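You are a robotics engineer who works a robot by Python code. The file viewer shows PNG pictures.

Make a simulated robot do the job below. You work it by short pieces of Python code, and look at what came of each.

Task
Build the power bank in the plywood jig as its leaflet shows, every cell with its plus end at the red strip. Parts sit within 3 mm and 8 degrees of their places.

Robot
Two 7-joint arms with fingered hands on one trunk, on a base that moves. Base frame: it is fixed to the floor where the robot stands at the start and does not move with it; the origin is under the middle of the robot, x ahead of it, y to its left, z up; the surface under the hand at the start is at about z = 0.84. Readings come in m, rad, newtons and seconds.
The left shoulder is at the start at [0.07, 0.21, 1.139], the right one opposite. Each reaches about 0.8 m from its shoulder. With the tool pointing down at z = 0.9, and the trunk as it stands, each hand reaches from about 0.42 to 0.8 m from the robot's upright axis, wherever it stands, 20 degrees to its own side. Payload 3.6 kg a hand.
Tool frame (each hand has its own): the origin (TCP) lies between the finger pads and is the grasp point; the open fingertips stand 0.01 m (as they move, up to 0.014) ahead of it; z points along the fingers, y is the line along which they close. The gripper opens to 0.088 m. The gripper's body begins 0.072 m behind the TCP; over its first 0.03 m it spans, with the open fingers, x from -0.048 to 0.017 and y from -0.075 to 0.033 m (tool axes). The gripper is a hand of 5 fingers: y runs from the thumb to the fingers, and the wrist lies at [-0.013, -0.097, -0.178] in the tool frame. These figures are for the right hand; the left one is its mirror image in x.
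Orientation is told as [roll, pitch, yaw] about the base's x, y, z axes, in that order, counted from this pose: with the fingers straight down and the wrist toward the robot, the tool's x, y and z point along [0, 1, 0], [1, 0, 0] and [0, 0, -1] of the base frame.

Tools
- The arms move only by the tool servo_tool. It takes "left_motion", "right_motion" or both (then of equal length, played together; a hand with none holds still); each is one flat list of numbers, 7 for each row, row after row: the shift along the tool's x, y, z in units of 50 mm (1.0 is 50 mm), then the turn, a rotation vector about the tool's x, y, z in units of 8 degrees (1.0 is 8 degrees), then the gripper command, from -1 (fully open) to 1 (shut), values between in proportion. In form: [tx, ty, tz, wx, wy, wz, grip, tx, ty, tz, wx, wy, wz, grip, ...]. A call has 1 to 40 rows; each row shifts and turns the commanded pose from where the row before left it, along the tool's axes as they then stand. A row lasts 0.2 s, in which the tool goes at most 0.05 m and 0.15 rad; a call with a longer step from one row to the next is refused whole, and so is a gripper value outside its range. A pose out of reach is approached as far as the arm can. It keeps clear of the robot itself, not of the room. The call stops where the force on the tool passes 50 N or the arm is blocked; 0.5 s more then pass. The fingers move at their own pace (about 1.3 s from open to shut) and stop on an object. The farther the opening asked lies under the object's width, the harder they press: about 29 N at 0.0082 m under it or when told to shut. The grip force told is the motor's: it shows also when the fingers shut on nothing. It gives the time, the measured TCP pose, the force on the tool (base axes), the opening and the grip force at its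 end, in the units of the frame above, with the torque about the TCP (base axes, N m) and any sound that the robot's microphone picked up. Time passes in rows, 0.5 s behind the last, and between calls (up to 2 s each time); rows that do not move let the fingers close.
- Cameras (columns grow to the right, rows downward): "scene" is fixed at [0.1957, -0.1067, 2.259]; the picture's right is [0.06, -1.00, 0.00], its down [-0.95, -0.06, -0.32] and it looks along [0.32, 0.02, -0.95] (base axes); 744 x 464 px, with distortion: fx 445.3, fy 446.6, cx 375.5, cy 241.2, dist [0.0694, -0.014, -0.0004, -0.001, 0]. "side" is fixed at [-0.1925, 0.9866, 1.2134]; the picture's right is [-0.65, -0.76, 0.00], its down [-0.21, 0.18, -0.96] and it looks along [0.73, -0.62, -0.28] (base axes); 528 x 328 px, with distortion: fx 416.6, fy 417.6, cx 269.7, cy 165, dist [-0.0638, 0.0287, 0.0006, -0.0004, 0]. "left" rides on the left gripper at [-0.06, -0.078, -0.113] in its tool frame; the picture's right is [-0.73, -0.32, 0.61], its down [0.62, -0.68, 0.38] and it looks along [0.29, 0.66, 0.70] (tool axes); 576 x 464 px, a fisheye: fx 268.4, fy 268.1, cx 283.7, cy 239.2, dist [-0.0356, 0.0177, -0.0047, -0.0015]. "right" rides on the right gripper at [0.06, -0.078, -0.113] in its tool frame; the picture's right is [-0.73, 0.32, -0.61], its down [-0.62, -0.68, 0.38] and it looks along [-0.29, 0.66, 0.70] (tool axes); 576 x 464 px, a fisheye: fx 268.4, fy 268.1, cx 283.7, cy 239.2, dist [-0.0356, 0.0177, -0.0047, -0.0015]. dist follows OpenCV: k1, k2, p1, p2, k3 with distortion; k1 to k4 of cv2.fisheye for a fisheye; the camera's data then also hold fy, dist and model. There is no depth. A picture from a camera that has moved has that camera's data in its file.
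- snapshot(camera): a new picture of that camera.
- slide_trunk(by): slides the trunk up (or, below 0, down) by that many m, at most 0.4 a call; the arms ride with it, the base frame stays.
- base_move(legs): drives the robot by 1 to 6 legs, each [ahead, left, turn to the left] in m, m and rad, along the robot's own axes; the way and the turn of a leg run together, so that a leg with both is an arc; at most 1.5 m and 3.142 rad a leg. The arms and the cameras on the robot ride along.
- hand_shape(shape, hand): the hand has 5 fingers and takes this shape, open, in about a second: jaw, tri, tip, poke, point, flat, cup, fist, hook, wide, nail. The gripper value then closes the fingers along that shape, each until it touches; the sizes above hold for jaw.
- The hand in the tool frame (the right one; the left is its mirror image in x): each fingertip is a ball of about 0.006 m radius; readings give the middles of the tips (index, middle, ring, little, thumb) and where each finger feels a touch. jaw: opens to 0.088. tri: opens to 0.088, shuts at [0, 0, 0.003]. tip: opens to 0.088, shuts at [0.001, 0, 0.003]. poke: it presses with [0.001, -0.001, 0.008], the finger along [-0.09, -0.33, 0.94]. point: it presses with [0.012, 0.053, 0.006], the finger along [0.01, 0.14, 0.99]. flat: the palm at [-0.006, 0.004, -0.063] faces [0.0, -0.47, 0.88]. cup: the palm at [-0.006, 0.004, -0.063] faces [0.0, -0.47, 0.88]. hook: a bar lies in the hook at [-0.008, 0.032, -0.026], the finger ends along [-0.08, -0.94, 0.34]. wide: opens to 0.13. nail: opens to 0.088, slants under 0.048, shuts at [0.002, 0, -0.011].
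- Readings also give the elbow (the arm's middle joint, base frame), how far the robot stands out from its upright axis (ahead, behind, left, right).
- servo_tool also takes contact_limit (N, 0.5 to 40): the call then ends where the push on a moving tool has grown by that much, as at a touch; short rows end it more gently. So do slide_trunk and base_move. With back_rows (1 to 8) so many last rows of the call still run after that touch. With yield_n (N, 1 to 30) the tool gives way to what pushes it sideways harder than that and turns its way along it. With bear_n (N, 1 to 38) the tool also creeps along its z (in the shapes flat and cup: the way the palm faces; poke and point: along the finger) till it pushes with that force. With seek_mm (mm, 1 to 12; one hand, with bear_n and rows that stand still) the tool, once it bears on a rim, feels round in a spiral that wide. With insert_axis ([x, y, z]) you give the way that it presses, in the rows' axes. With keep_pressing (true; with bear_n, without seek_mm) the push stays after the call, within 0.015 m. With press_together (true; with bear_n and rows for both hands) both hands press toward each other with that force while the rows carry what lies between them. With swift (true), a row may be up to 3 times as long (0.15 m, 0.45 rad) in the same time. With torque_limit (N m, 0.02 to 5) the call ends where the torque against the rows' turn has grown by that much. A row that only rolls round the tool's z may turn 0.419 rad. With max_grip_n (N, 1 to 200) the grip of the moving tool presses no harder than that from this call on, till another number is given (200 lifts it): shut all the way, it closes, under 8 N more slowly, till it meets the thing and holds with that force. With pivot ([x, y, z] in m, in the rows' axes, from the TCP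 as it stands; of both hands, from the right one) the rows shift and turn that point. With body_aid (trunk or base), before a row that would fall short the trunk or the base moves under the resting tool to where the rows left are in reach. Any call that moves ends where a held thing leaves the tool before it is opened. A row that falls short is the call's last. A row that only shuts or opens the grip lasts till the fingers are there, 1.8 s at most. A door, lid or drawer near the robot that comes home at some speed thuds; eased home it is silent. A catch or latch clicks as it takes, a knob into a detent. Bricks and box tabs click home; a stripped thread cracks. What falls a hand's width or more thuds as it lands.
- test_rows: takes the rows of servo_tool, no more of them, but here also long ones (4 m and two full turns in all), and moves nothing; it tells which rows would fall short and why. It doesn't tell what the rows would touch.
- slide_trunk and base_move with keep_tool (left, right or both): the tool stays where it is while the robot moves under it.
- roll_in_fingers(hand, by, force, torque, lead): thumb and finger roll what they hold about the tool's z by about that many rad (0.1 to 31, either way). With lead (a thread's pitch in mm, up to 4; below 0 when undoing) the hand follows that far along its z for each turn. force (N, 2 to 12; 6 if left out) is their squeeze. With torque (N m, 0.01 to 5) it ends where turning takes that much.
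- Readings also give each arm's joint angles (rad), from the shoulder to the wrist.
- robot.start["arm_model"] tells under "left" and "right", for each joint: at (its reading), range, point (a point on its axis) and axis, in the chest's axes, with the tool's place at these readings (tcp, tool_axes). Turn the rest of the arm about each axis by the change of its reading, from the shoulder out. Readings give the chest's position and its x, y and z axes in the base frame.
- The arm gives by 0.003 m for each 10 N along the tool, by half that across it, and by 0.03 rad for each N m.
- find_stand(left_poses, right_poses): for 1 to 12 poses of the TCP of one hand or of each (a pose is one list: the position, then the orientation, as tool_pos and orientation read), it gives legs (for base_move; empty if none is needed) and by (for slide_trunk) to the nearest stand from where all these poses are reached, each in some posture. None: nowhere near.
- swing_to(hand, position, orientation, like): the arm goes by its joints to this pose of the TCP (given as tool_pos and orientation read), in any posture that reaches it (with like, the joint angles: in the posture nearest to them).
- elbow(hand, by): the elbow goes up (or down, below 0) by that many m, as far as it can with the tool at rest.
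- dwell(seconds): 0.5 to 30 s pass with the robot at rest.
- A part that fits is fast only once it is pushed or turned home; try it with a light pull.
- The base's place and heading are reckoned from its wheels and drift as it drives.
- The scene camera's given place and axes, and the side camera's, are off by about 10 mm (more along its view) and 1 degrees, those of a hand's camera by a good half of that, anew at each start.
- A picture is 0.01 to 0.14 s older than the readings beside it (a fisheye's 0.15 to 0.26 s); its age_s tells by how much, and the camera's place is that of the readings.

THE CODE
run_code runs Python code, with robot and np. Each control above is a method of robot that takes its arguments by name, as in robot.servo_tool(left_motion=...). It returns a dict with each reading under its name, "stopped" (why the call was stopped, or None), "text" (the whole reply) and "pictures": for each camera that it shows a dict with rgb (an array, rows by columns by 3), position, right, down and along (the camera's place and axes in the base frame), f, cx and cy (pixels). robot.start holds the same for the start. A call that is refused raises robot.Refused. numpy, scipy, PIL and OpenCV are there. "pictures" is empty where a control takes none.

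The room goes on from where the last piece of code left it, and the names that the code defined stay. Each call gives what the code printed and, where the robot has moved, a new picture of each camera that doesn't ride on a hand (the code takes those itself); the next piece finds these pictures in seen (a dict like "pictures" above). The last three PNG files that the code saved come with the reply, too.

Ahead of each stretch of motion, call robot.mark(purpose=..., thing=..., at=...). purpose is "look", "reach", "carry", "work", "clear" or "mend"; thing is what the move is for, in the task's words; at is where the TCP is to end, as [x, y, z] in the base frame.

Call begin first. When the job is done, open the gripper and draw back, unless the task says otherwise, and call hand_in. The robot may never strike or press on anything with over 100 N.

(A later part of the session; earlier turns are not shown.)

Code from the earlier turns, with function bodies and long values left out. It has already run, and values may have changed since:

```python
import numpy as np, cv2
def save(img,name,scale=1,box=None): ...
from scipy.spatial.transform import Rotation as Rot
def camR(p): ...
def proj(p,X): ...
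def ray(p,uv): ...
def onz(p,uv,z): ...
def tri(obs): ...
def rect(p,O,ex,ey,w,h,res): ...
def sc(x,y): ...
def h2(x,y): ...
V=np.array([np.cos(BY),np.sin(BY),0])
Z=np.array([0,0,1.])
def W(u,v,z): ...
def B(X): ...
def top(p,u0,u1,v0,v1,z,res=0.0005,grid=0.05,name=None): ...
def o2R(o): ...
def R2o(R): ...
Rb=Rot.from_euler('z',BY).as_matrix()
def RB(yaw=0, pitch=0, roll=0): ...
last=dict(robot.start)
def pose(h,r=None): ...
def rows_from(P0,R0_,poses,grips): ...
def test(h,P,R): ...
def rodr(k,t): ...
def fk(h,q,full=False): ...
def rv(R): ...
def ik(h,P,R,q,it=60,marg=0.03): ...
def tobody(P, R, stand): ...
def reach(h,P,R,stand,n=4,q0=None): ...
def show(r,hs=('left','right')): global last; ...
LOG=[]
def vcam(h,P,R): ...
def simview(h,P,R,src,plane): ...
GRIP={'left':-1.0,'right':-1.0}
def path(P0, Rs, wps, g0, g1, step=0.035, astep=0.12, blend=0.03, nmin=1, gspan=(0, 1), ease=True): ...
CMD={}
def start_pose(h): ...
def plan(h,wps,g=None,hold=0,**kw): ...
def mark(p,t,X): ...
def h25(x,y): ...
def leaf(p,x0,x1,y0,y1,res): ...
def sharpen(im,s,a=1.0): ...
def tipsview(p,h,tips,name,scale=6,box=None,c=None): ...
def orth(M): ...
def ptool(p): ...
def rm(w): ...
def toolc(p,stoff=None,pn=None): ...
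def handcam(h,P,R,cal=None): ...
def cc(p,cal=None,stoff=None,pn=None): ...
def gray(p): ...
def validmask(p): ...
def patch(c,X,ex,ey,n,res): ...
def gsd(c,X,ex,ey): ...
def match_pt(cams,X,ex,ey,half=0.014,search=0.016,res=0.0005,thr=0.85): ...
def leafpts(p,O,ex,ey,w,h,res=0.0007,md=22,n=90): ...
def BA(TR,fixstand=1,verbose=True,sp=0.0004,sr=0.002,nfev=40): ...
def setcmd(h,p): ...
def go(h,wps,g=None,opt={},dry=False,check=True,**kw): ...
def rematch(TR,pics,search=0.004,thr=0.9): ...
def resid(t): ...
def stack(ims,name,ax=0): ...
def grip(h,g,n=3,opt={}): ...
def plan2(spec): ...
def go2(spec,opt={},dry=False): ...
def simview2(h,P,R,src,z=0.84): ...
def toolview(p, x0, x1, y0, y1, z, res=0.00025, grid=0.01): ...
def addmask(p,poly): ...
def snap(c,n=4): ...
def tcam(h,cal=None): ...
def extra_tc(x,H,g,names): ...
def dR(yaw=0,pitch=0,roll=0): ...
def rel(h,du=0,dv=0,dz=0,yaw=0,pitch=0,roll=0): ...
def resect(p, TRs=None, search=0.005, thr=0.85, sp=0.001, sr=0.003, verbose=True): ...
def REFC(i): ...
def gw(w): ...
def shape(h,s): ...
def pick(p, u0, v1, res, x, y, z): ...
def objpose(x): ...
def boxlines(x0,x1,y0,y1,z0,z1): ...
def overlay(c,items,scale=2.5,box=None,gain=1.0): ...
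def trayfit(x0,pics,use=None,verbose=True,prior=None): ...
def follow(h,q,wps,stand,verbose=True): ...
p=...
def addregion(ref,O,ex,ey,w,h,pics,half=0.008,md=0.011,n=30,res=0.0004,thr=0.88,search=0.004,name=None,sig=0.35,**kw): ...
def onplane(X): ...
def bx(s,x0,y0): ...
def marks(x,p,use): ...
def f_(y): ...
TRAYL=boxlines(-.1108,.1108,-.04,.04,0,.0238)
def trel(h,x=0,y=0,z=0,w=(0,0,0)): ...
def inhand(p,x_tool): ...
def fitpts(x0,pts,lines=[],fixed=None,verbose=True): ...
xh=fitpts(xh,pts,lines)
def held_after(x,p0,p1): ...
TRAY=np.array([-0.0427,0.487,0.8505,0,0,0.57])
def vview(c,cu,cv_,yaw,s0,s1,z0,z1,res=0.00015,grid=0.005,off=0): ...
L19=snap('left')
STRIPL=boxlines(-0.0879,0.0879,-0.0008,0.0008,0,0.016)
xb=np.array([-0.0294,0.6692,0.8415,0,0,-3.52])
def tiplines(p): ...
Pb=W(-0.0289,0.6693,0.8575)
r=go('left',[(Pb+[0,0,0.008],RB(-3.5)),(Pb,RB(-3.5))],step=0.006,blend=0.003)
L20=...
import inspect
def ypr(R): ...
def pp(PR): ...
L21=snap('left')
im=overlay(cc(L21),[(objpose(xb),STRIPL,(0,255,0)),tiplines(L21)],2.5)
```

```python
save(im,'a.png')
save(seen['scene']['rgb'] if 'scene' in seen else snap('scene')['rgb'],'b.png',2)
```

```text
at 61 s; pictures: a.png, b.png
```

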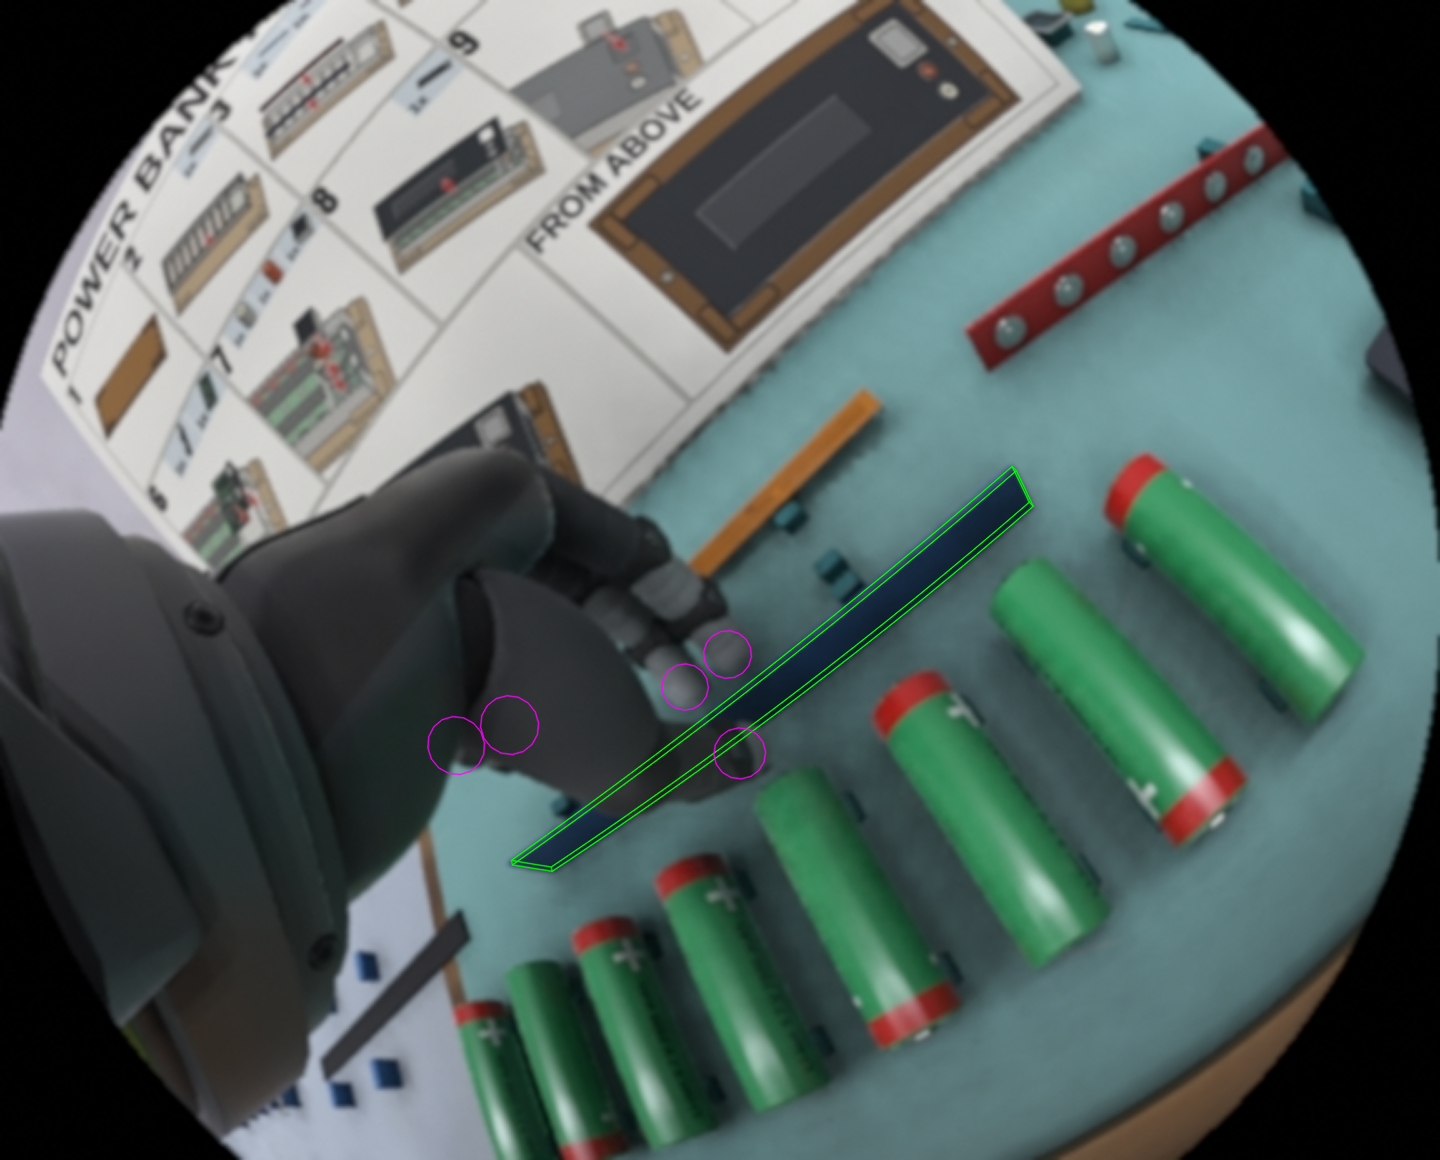

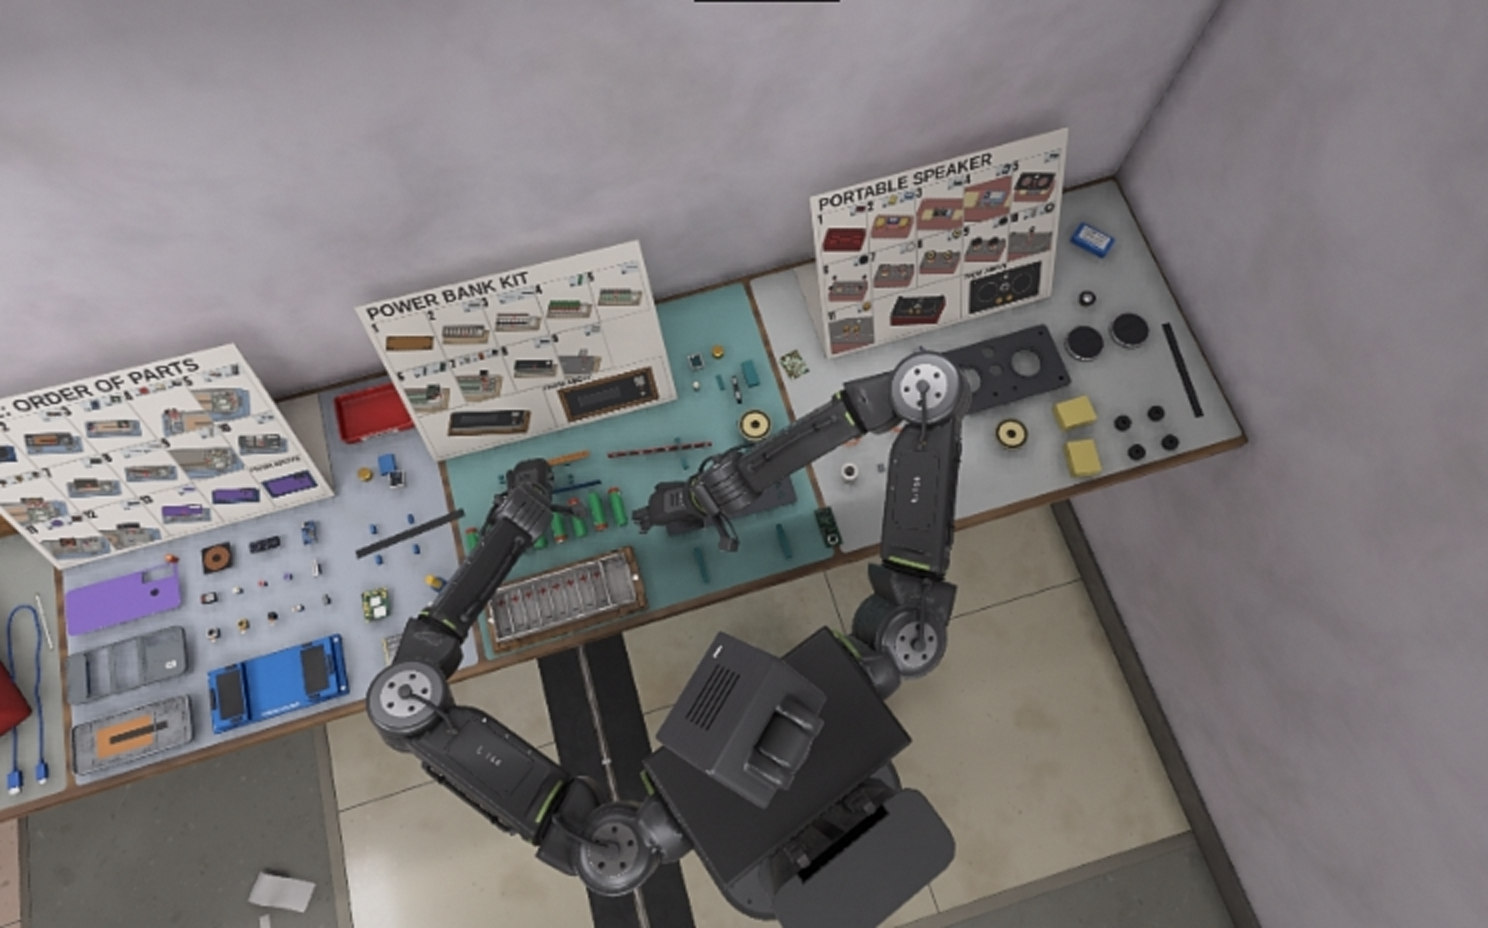

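```python
CMD['left']=toolc(L21)
r=go('left',[(W(-0.0292,0.6692,0.8575),RB(-3.5))])
show(r,('left',))
r=grip('left',1,1,dict(max_grip_n=6))
print(r['text'])
L22=snap('left'); resect(L22)
save(overlay(cc(L22),[(objpose(xb),STRIPL,(0,255,0)),tiplines(L22)],4,box=(180,160,440,380)),'a.png')
```

```text
left uvz [-27.9 670.1 855.3] rpy [-0.1  0.  -3.4] F [-0.2  0.8 -0.5] w 0.012 gf 0.1 q [1.569, 0.489, -1.876, 1.545, 1.04, -0.798, 0.942]
{'time_s': 61.6, "left joints allow a turn about the tool's z of": [1.571, -1.745], 'stops so far': '1, the hardest at 60 N'} {}
  err mm [ 1.3  0.9 -2.2] deg [-0.01 -0.11  0.06]
left uvz [-27.9 670.1 855.3] rpy [-0.1  0.  -3.4] F [-0.2  0.8 -0.5] w 0.012 gf 0.1 q [1.569, 0.489, -1.876, 1.545, 1.04, -0.798, 0.942]
{'time_s': 61.6, "left joints allow a turn about the tool's z of": [1.571, -1.745], 'stops so far': '1, the hardest at 60 N'} {}
left uvz [-27.7 669.8 855.7] rpy [ 0.3  0.1 -3.8] F [ 0.4 -0.9 -0.1] w 0.0001 gf 6.0 q [1.571, 0.487, -1.878, 1.546, 1.038, -0.801, 0.939]
{'time_s': 63.1, "left joints allow a turn about the tool's z of": [1.571, -1.745], 'stops so far': '1, the hardest at 60 N'} {'left_mean force': [0.01, 0.06, 0.07], 'left_touch': [[-0.0072, 0.0006, 0.0041], [0.0066, 0.0011, 0.0017], None, None, [0.0006, -0.0031, 0.0034]], 'right_mean force': [-0.32, -0.21, 0.05]}
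  tips [[-0.0069, 0.003, 0.004], [0.006, 0.0054, 0.003], [0.0205, -0.0056, -0.0516], [0.0299, -0.0073, -0.0545], [-0.0001, -0.0078, 0.0022]]
time_s: 63.1
left_tool_pos: [0.6199, 0.2551, 0.8557]
left_orientation: [0.005, 0.001, 0.283]
left_ft_force: [-0.7, -0.7, -0.1]
left_mean force: [0.01, 0.06, 0.07]
left_wrist_torque: [-0.01, 0.01, 0.05]
left_width: 0.0001
left_finger_force: 6.0
left_shape: tri
left_fingertips: [[-0.0069, 0.003, 0.004], [0.006, 0.0054, 0.003], [0.0205, -0.0056, -0.0516], [0.0299, -0.0073, -0.0545], [-0.0001, -0.0078, 0.0022]]
left_touch: [[-0.0072, 0.0006, 0.0041], [0.0066, 0.0011, 0.0017], -, -, [0.0006, -0.0031, 0.0034]]
left_joint angles: [1.571, 0.487, -1.878, 1.546, 1.038, -0.801, 0.939]
left_elbow: [0.2515, 0.309, 1.1242]
right_tool_pos: [0.5559, 0.0384, 0.9208]
right_orientation: [-0.004, -0.005, 1.651]
right_ft_force: [-0.3, 0.2, 0.2]
right_mean force: [-0.32, -0.21, 0.05]
right_wrist_torque: [-0.03, -0.01, 0.03]
right_width: 0.0812
right_finger_force: 0.1
right_shape: tri
right_fingertips: [[0.0066, 0.0476, 0.0027], [-0.0069, 0.0474, 0.0024], [-0.021, -0.0063, -0.0474], [-0.0295, -0.0064, -0.0522], [-0.001, -0.0472, 0.002]]
right_joint angles: [2.049, 0.801, -2.236, 2.286, 1.161, -0.569, 0.724]
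right_elbow: [0.6715, -0.3058, 1.2214]
left joints allow a turn about the tool's z of: [1.571, -1.745]
trunk travel left (down, up): [-0.667, 0.273]
robot x, y, heading: [0.1867, -0.1712, 0.691]
stands out: [0.646, 0.267, 0.402, 0.49]
chest position: [0.1908, -0.1666, 1.1306]
chest axes: [[0.7707, 0.6372, -0.0031], [-0.6372, 0.7707, 0.0002], [0.0025, 0.0018, 1.0]]
stops so far: 1, the hardest at 60 N
left 63 n 50 med 0.11 corr [ 0.4  0.3 -0. ] [-0.02 -0.03  0.21] sd [0.2 0.2 0.3] tool [-29.4 668.8 855.8] [ 0.22  0.03 -3.8 ]
at 63 s; pictures: scene, side, a.png
```

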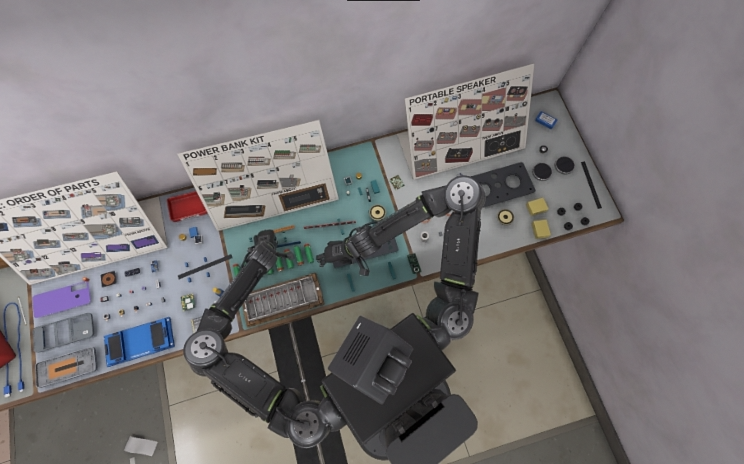

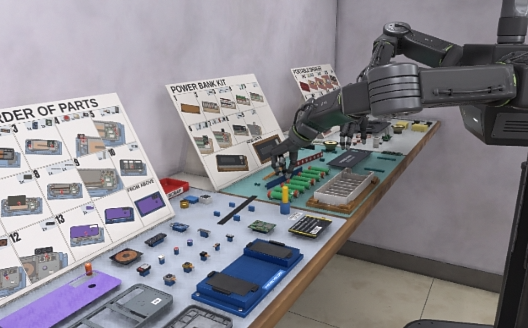

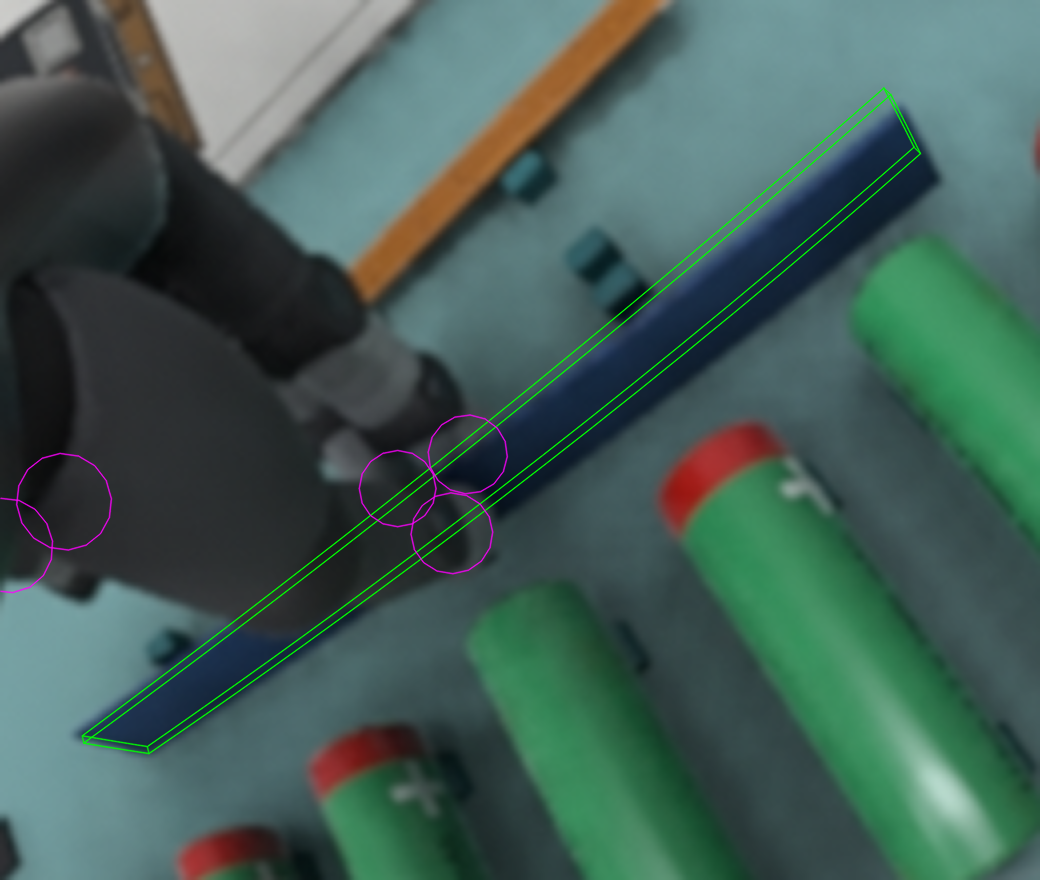

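```python
print(bx(4,180,160)(904,105) if callable(bx(4,180,160)) else bx(4,180,160))
print(np.array(STRIPL).shape, np.array(STRIPL).min(axis=(0,1)), np.array(STRIPL).max(axis=(0,1)))
img=L22['f32'] if 'f32' in L22 else L22['rgb']
print(img.shape,img.dtype,img.max())
import dis
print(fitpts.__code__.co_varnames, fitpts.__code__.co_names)
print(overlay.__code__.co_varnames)
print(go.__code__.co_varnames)
dis.dis(fitpts)
```

```text
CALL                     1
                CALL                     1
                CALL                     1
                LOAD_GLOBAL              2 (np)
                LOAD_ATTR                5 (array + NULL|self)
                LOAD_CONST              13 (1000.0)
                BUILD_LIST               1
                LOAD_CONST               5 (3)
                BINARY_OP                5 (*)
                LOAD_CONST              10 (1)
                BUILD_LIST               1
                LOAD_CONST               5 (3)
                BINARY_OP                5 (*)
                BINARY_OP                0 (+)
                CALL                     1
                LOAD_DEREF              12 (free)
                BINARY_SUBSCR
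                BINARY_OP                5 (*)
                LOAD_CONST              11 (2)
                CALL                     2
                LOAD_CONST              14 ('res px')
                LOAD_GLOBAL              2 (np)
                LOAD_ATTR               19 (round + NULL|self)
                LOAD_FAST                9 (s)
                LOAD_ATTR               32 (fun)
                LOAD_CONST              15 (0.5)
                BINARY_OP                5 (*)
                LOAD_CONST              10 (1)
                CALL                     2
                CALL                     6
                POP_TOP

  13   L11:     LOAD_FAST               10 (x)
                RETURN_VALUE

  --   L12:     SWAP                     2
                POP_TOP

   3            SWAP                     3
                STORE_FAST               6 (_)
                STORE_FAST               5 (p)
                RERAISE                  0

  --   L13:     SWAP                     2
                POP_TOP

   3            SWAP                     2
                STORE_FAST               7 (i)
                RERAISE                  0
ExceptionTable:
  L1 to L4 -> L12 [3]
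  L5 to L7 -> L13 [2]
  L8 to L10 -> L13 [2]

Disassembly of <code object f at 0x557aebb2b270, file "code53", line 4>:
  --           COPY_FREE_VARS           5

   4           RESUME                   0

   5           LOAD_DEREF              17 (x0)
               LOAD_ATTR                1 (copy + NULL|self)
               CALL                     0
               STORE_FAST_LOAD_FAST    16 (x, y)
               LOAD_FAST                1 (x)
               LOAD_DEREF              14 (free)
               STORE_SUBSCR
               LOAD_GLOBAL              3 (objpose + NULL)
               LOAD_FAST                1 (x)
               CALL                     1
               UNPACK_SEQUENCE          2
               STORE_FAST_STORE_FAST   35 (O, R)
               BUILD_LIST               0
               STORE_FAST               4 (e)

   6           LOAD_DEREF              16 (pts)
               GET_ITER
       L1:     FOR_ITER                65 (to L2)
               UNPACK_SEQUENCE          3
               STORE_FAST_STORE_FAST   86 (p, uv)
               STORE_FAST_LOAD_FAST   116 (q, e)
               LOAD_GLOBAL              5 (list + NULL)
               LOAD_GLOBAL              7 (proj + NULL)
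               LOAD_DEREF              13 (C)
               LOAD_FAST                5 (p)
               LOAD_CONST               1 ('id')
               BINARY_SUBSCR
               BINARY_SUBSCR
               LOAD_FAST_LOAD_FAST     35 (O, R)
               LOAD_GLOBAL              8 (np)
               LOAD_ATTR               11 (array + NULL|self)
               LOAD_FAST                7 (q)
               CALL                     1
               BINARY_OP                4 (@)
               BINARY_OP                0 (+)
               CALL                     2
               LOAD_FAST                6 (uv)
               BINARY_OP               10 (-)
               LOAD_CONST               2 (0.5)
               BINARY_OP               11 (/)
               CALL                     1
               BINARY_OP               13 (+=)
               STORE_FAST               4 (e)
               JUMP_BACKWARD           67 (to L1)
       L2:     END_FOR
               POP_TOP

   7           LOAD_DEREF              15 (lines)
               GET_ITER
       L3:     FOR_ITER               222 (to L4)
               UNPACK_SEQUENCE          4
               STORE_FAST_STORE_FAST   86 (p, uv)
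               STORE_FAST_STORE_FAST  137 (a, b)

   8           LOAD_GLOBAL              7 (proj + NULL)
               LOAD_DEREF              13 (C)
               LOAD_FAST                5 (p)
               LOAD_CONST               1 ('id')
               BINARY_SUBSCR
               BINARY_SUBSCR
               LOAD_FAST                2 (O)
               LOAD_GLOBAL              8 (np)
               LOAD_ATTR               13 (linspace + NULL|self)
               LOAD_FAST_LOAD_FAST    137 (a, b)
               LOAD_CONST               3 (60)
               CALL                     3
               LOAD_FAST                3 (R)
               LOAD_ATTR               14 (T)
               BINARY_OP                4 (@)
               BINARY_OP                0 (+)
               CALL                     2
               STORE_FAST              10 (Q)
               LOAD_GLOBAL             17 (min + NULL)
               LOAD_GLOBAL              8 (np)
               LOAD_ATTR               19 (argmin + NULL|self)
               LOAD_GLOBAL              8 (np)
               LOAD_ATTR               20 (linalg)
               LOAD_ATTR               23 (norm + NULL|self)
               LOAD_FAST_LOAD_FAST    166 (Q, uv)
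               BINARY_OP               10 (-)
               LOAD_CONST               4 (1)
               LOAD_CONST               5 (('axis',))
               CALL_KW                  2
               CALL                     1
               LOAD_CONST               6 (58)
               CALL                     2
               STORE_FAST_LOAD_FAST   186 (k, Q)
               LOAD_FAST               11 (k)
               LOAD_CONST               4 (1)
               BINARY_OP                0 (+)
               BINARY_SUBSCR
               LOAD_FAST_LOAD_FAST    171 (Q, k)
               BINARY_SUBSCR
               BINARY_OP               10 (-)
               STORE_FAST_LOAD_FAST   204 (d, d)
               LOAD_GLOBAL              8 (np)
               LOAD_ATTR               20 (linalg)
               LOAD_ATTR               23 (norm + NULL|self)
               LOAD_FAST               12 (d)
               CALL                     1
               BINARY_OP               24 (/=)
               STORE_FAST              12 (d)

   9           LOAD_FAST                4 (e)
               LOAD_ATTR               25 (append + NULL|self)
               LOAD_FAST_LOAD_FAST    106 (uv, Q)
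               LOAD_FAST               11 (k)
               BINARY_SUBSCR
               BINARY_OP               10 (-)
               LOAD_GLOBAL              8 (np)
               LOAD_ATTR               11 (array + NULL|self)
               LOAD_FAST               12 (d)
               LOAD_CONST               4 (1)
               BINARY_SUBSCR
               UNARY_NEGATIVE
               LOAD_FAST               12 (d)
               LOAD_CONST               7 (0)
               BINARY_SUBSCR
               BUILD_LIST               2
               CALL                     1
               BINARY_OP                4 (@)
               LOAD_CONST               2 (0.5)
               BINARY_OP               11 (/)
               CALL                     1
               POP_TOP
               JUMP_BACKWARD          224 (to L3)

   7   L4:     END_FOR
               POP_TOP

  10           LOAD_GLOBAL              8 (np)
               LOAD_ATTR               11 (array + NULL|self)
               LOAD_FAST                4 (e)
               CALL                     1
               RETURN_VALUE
at 63 s; pictures: none, as the robot has not moved
```

```python
from scipy.ndimage import map_coordinates, gaussian_filter1d
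from scipy.optimize import least_squares
import itertools, cv2
def box_sil(x0,x1,y0,y1,z0,z1,allvis=False):
    lo=np.array([x0,y0,z0]);hi=np.array([x1,y1,z1])
    def fn(c):
        E=[]
        for ax in range(3):
            o=[i for i in range(3) if i!=ax]
            for s in itertools.product((0,1),(0,1)):
                f=[(c[o[k]]>hi[o[k]]) if s[k] else (c[o[k]]<lo[o[k]]) for k in range(2)]
                if f[0]!=f[1] or (allvis and f[0]):
                    a=np.zeros(3);b=np.zeros(3)
                    for k in range(2): a[o[k]]=b[o[k]]=(hi if s[k] else lo)[o[k]]
                    a[ax]=lo[ax];b[ax]=hi[ax];E.append((a,b))
        return E
    return fn
def imf(p):
    im=np.asarray(p.get('f32',p['rgb']),np.float32)
    return im
def edgeobs(p,c,x,fn,search,keep=None,mingrad=3,col=None,spacing=2.5):
    O,R=objpose(x); im=imf(p); H,Wd=im.shape[:2]
    co=R.T@(np.array(c['position'])-O); out=[]
    for a,b in fn(co):
        Q=proj(c,O+np.linspace(a,b,8)@R.T); L=np.sum(np.linalg.norm(np.diff(Q,axis=0),axis=1))
        if L<3: continue
        n=max(1,int((L-2)/spacing)); m=min(0.3,1.8/L)
        for t in (np.linspace(m,1-m,n) if n>1 else [0.5]):
            q=a+(b-a)*t
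            if keep is not None and not keep(p,q): continue
            u=proj(c,O+np.array([q,q+(b-a)*1e-3])@R.T); d=u[1]-u[0]; d/=np.linalg.norm(d); nn=np.array([-d[1],d[0]])
            if not(4<u[0,0]<Wd-5 and 4<u[0,1]<H-5): continue
            s=np.arange(-search-1.5,search+1.51,0.25)
            pts=u[0][None,None]+s[:,None,None]*nn+np.array([-1,0,1.])[None,:,None]*d
            pr=np.stack([map_coordinates(im[...,k],[pts[...,1],pts[...,0]],order=1,mode='nearest').mean(1) for k in range(3)],1)
            g=gaussian_filter1d(pr,2.0,axis=0,order=1,mode='nearest')*4
            G=np.linalg.norm(g,axis=1) if col is None else np.abs(g@np.array(col))
            pk=[i for i in range(6,len(s)-6) if G[i]>=G[i-1] and G[i]>G[i+1] and G[i]>mingrad]
            if not pk: continue
            i=max(pk,key=lambda i:G[i]*np.exp(-0.5*(s[i]/search)**2))
            ds=0.25*0.5*(G[i-1]-G[i+1])/(G[i-1]-2*G[i]+G[i+1])
            out.append((q,u[0]+(s[i]+ds)*nn,nn,G[i]))
    return out
def edgefit(x0,fn,pics,prior=(3,3,3,3,3,3),searches=(5,3,2),keep=None,col=None,mingrad=3,verbose=True,extra=None):
    x0=np.array(x0,float); x=x0.copy(); C=[cc(p) for p in pics]
    sc=np.array([1e-3]*3+[1]*3); pr=np.array(prior,float)+1e-4
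    for se in searches:
        OB=[edgeobs(p,c,x,fn,se,keep,mingrad,col) for p,c in zip(pics,C)]
        def f(y):
            xx=x0+y*sc*pr; O,R=objpose(xx); e=[]
            for c,ob in zip(C,OB):
                if not ob: continue
                q=np.array([o[0] for o in ob]);uv=np.array([o[1] for o in ob]);nn=np.array([o[2] for o in ob])
                r=np.sum((proj(c,O+q@R.T)-uv)*nn,1)/0.5
                e+=list(np.sign(r)*np.sqrt(2*np.log1p(r*r/2))*0.6)
            if extra is not None: e+=list(extra(xx))
            return np.array(e+list(y))
        s=least_squares(f,(x-x0)/sc/pr,diff_step=None,x_scale=1.0); x=x0+s.x*sc*pr
    sd=np.sqrt(np.diag(np.linalg.inv(s.jac.T@s.jac)))*pr
    if verbose: print('fit',np.round(x/sc,2),'sd',np.round(sd,2),'n',[len(o) for o in OB],'med',np.round(np.median(np.abs(s.fun[:-6]))/0.6*0.5,2))
    edgefit.OB=OB
    return x
def ovl(p,items,scale=3,box=None,gain=1.0,obs=None,tips=True):
    it=list(items)+([tiplines(p)] if tips else [])
    im=overlay(cc(p),it,scale,box,gain).copy()
    if obs:
        x0,y0=(box[:2] if box else (0,0))
        for o in obs: cv2.circle(im,(int(round((o[1][0]-x0+0.5)*scale-0.5)),int(round((o[1][1]-y0+0.5)*scale-0.5))),1,(255,255,0),-1)
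    return im
SL=np.array(STRIPL); lo=SL.reshape(-1,3).min(0); hi=SL.reshape(-1,3).max(0); print(lo,hi)
STRIPF=box_sil(lo[0],hi[0],lo[1],hi[1],lo[2],hi[2])
x0=np.array(xb,float); x0[5]=-6.3; x0[1]-=0.001
kp=lambda p,q: q[0]>0.015 or q[0]<-0.07
xb1=edgefit(x0,STRIPF,[L22],prior=(1,1.5,0.5,5,1,3),keep=kp)
save(ovl(L22,[(objpose(xb1),STRIPL,(0,255,0))],4,(180,160,440,380),obs=edgefit.OB[0]),'a.png')
```

```text
[-0.0879 -0.0008  0.    ] [0.0879 0.0008 0.016 ]
fit [-2.9980e+01  6.6613e+02  8.4144e+02 -6.3000e+00  2.0000e-01 -5.2800e+00] sd [0.25 0.25 0.44 0.7  0.47 0.3 ] n [114] med 0.1
at 63 s; pictures: a.png
```

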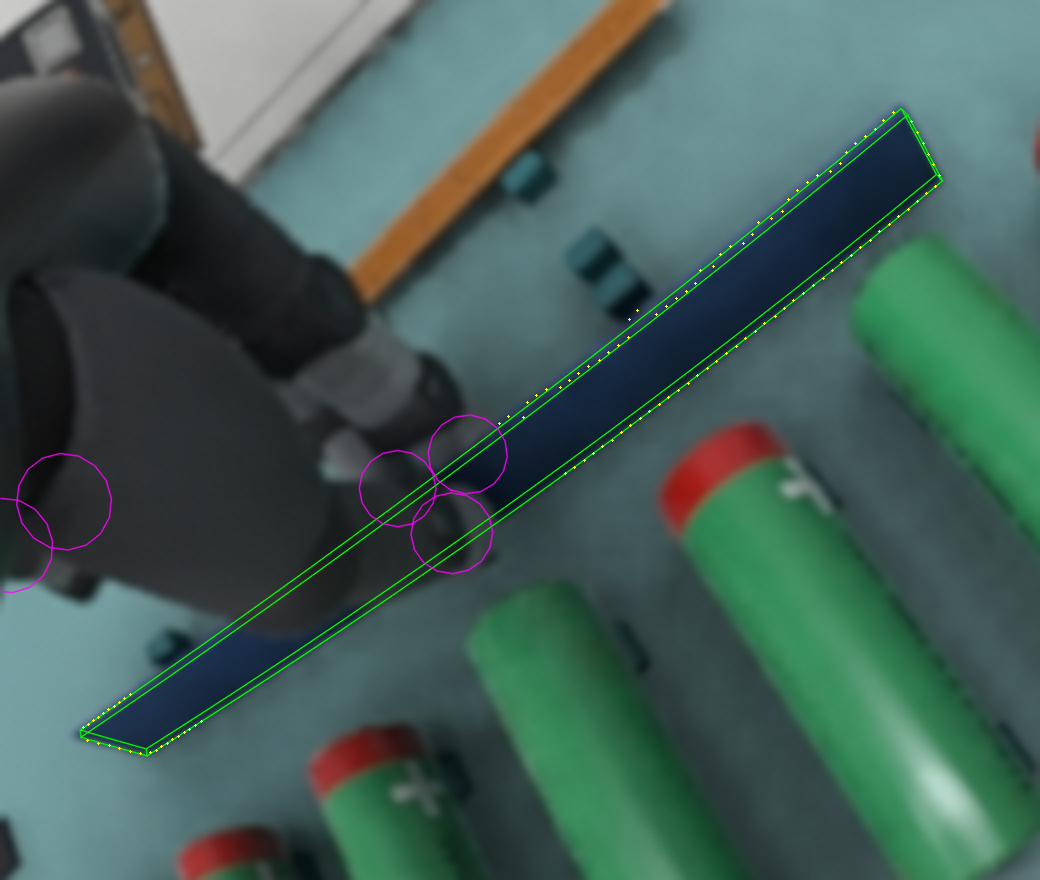

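```python
np.set_printoptions(suppress=True,linewidth=160)
def toolfor(x,p,xt):
    P,R=toolc(p); O,Ro=objpose(x); Ot,Rt=objpose(xt)
    D=Rt@Ro.T
    return (Ot+D@(P-O), D@R)
def intray(x,y,z):
    O,R=objpose(TRAY); return B(O+R@np.array([x,y,z]))
print(intray(-0.0199,-0.0367,0.0025))
T=toolfor(xb1,L22,[-0.0623,0.4520,0.882,-3,0,0.57]); print(pp(T))
CMD['left']=toolc(L22)
P0,R0=CMD['left']
wps=[(P0+Z*0.042,R0),(T[0]+Z*0.006+V*0.04,T[1]),T]
mark('carry','blue strip',W(-0.0623,0.452,0.881))
r=go('left',wps)
print(r['left_touch'], r['left_width'])
L23=snap('left'); resect(L23); R25=snap('right'); resect(R25)
xh=held_after(xb1,L22,L23); print(xh)
save(ovl(L23,[(objpose(xh),STRIPL,(0,255,0)),(objpose(TRAY),TRAYL,(255,255,0))],2.5),'a.png')
save(ovl(R25,[(objpose(xh),STRIPL,(0,255,0)),(objpose(TRAY),TRAYL,(255,255,0))],2.5),'b.png')
```

```text
[-0.06223392  0.45010385  0.853     ]
(array([-62. , 453.9, 896.5]), array([ 2.06, -3.27, -0.07]))
left uvz [-60.1 453.7 895.7] rpy [-0.2 -3.3  2.2] F [-0.6  0.   0. ] w 0.0001 gf 6.0 q [1.602, 1.112, -1.92, 2.475, 0.628, -1.098, 1.326]
{'time_s': 65.8, "left joints allow a turn about the tool's z of": [4.014, -0.349], 'stops so far': '1, the hardest at 60 N'} {'left_touch': [[-0.0065, 0.0005, 0.0032], [0.0079, 0.0016, 0.003], None, None, [0.0002, -0.0034, 0.0035]]}
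  err mm [ 1.9 -0.2 -0.8] deg [-0.   -0.16  0.16]
[[-0.0065, 0.0005, 0.0032], [0.0079, 0.0016, 0.003], None, None, [0.0002, -0.0034, 0.0035]] 0.0001
Traceback (most recent call last):
  File "code73", line 16, in <module>
    L23=snap('left'); resect(L23); R25=snap('right'); resect(R25)
                      ~~~~~~^^^^^
  File "code33", line 9, in resect
    c=cc(p);obs=[]
  File "code18", line 27, in cc
    P,R=toolc(p,stoff,pn);q.update(handcam(p['cam'],P,R,k))
                                   ~~~~~~~^^^^^^^^^^^^^^^^
  File "code18", line 23, in handcam
    return dict(position=P+R@(c+k[:3]),right=A[0],down=A[1],along=A[2],f=268.4,fy=268.1,cx=283.7,cy=239.2,dist=R0['dist'],model='fisheye')
                                                                                                               ~~^^^^^^^^
IndexError: only integers, slices (`:`), ellipsis (`...`), numpy.newaxis (`None`) and integer or boolean arrays are valid indices
at 66 s; pictures: scene, side
```

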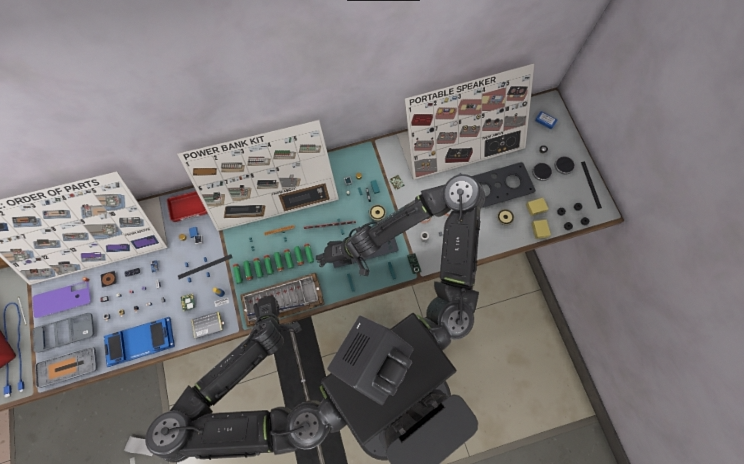

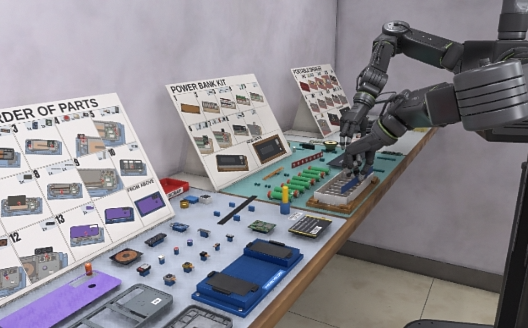

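```python
import types
used=set()
def walk(co):
    for ins in dis.get_instructions(co):
        if ins.opname=='LOAD_GLOBAL': used.add(ins.argval)
    for k in co.co_consts:
        if isinstance(k,types.CodeType): walk(k)
for k,v in list(globals().items()):
    if isinstance(v,types.FunctionType) and v.__code__.co_filename.startswith('code'): walk(v.__code__)
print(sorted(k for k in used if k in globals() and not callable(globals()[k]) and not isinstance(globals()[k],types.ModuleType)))
R0=[q for q in (LOG.values() if isinstance(LOG,dict) else LOG) if q['cam']=='right'][0]; print(R0['id'],R0['dist'])
resect(L23); R25=snap('right'); resect(R25)
xh=held_after(xb1,L22,L23); print(xh)
save(ovl(L23,[(objpose(xh),STRIPL,(0,255,0)),(objpose(TRAY),TRAYL,(255,255,0))],2.5),'a.png')
save(ovl(R25,[(objpose(xh),STRIPL,(0,255,0)),(objpose(TRAY),TRAYL,(255,255,0))],2.5),'b.png')
```

```text
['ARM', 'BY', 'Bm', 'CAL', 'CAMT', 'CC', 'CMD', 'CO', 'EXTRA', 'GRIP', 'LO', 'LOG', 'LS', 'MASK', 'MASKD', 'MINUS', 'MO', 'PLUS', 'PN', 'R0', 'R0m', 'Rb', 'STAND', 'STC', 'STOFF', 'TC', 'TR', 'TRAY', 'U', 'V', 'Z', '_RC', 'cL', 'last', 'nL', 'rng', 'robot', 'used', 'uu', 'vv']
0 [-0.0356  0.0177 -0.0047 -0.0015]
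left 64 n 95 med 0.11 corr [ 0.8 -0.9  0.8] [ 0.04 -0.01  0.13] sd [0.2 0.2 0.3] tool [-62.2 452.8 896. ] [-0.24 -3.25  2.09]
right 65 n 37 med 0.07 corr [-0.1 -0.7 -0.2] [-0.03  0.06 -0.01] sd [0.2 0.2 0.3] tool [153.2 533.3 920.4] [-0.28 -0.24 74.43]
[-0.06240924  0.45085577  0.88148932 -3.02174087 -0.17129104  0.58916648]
at 66 s; pictures: a.png, b.png
```

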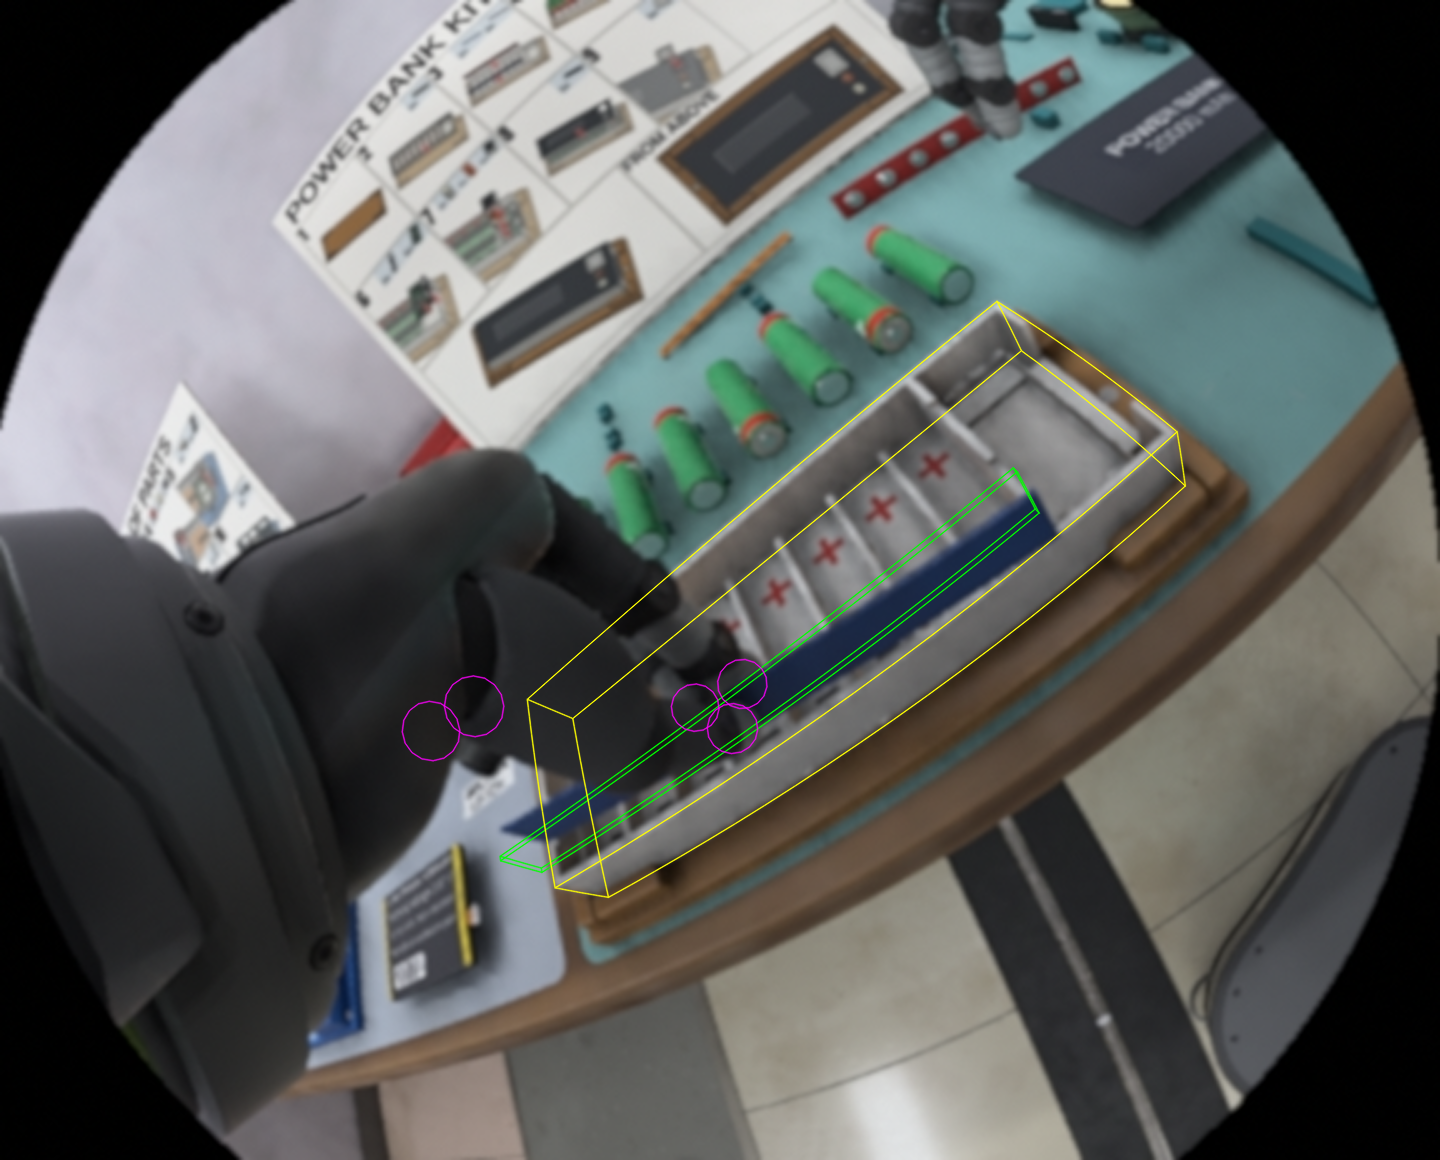

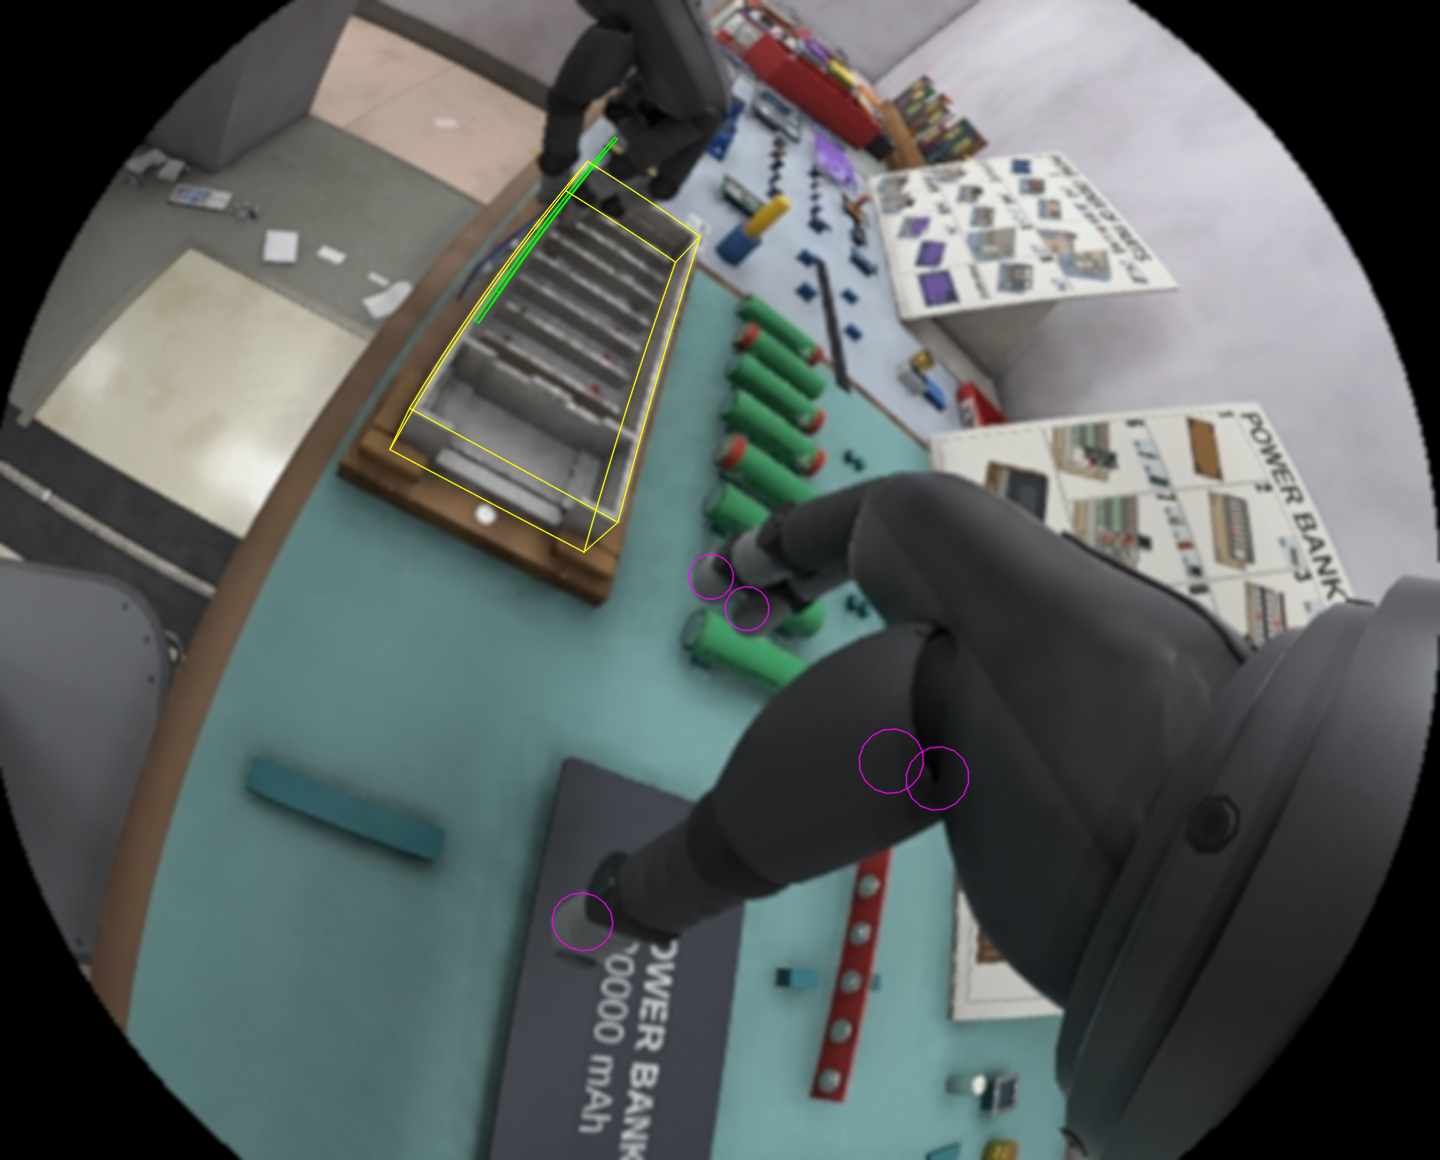

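```python
a=bx(2.5,0,0)
x1=fitpts(np.array([-0.0624,0.451,0.8815,-3,0,-6.]),[(L23,a(1036,491),(0.0879,0,0.016)),(L23,a(1056,535),(0.0879,0,0)),(L23,a(502,829),(-0.0879,0,0.016)),(L23,a(541,841),(-0.0879,0,0.0))])
save(ovl(L23,[(objpose(x1),STRIPL,(0,255,0))],5,(190,170,450,370),gain=1.3),'a.png')
im1=overlay(cc(R25),[],9,(165,40,275,150),1.6); im2=ovl(R25,[(objpose(x1),STRIPL,(0,255,0))],9,(165,40,275,150),gain=1.6)
stack([im1,im2],'b.png',1)
```

```text
[-62.  452.3 880.1] [-4.23 -0.12 -5.15] sd [0.46 1.16 1.91 2.23 1.47 1.03] res px [-0.1  0.4  0.1 -0.5 -0.2 -0.4  0.2  0.4]
at 66 s; pictures: a.png, b.png
```

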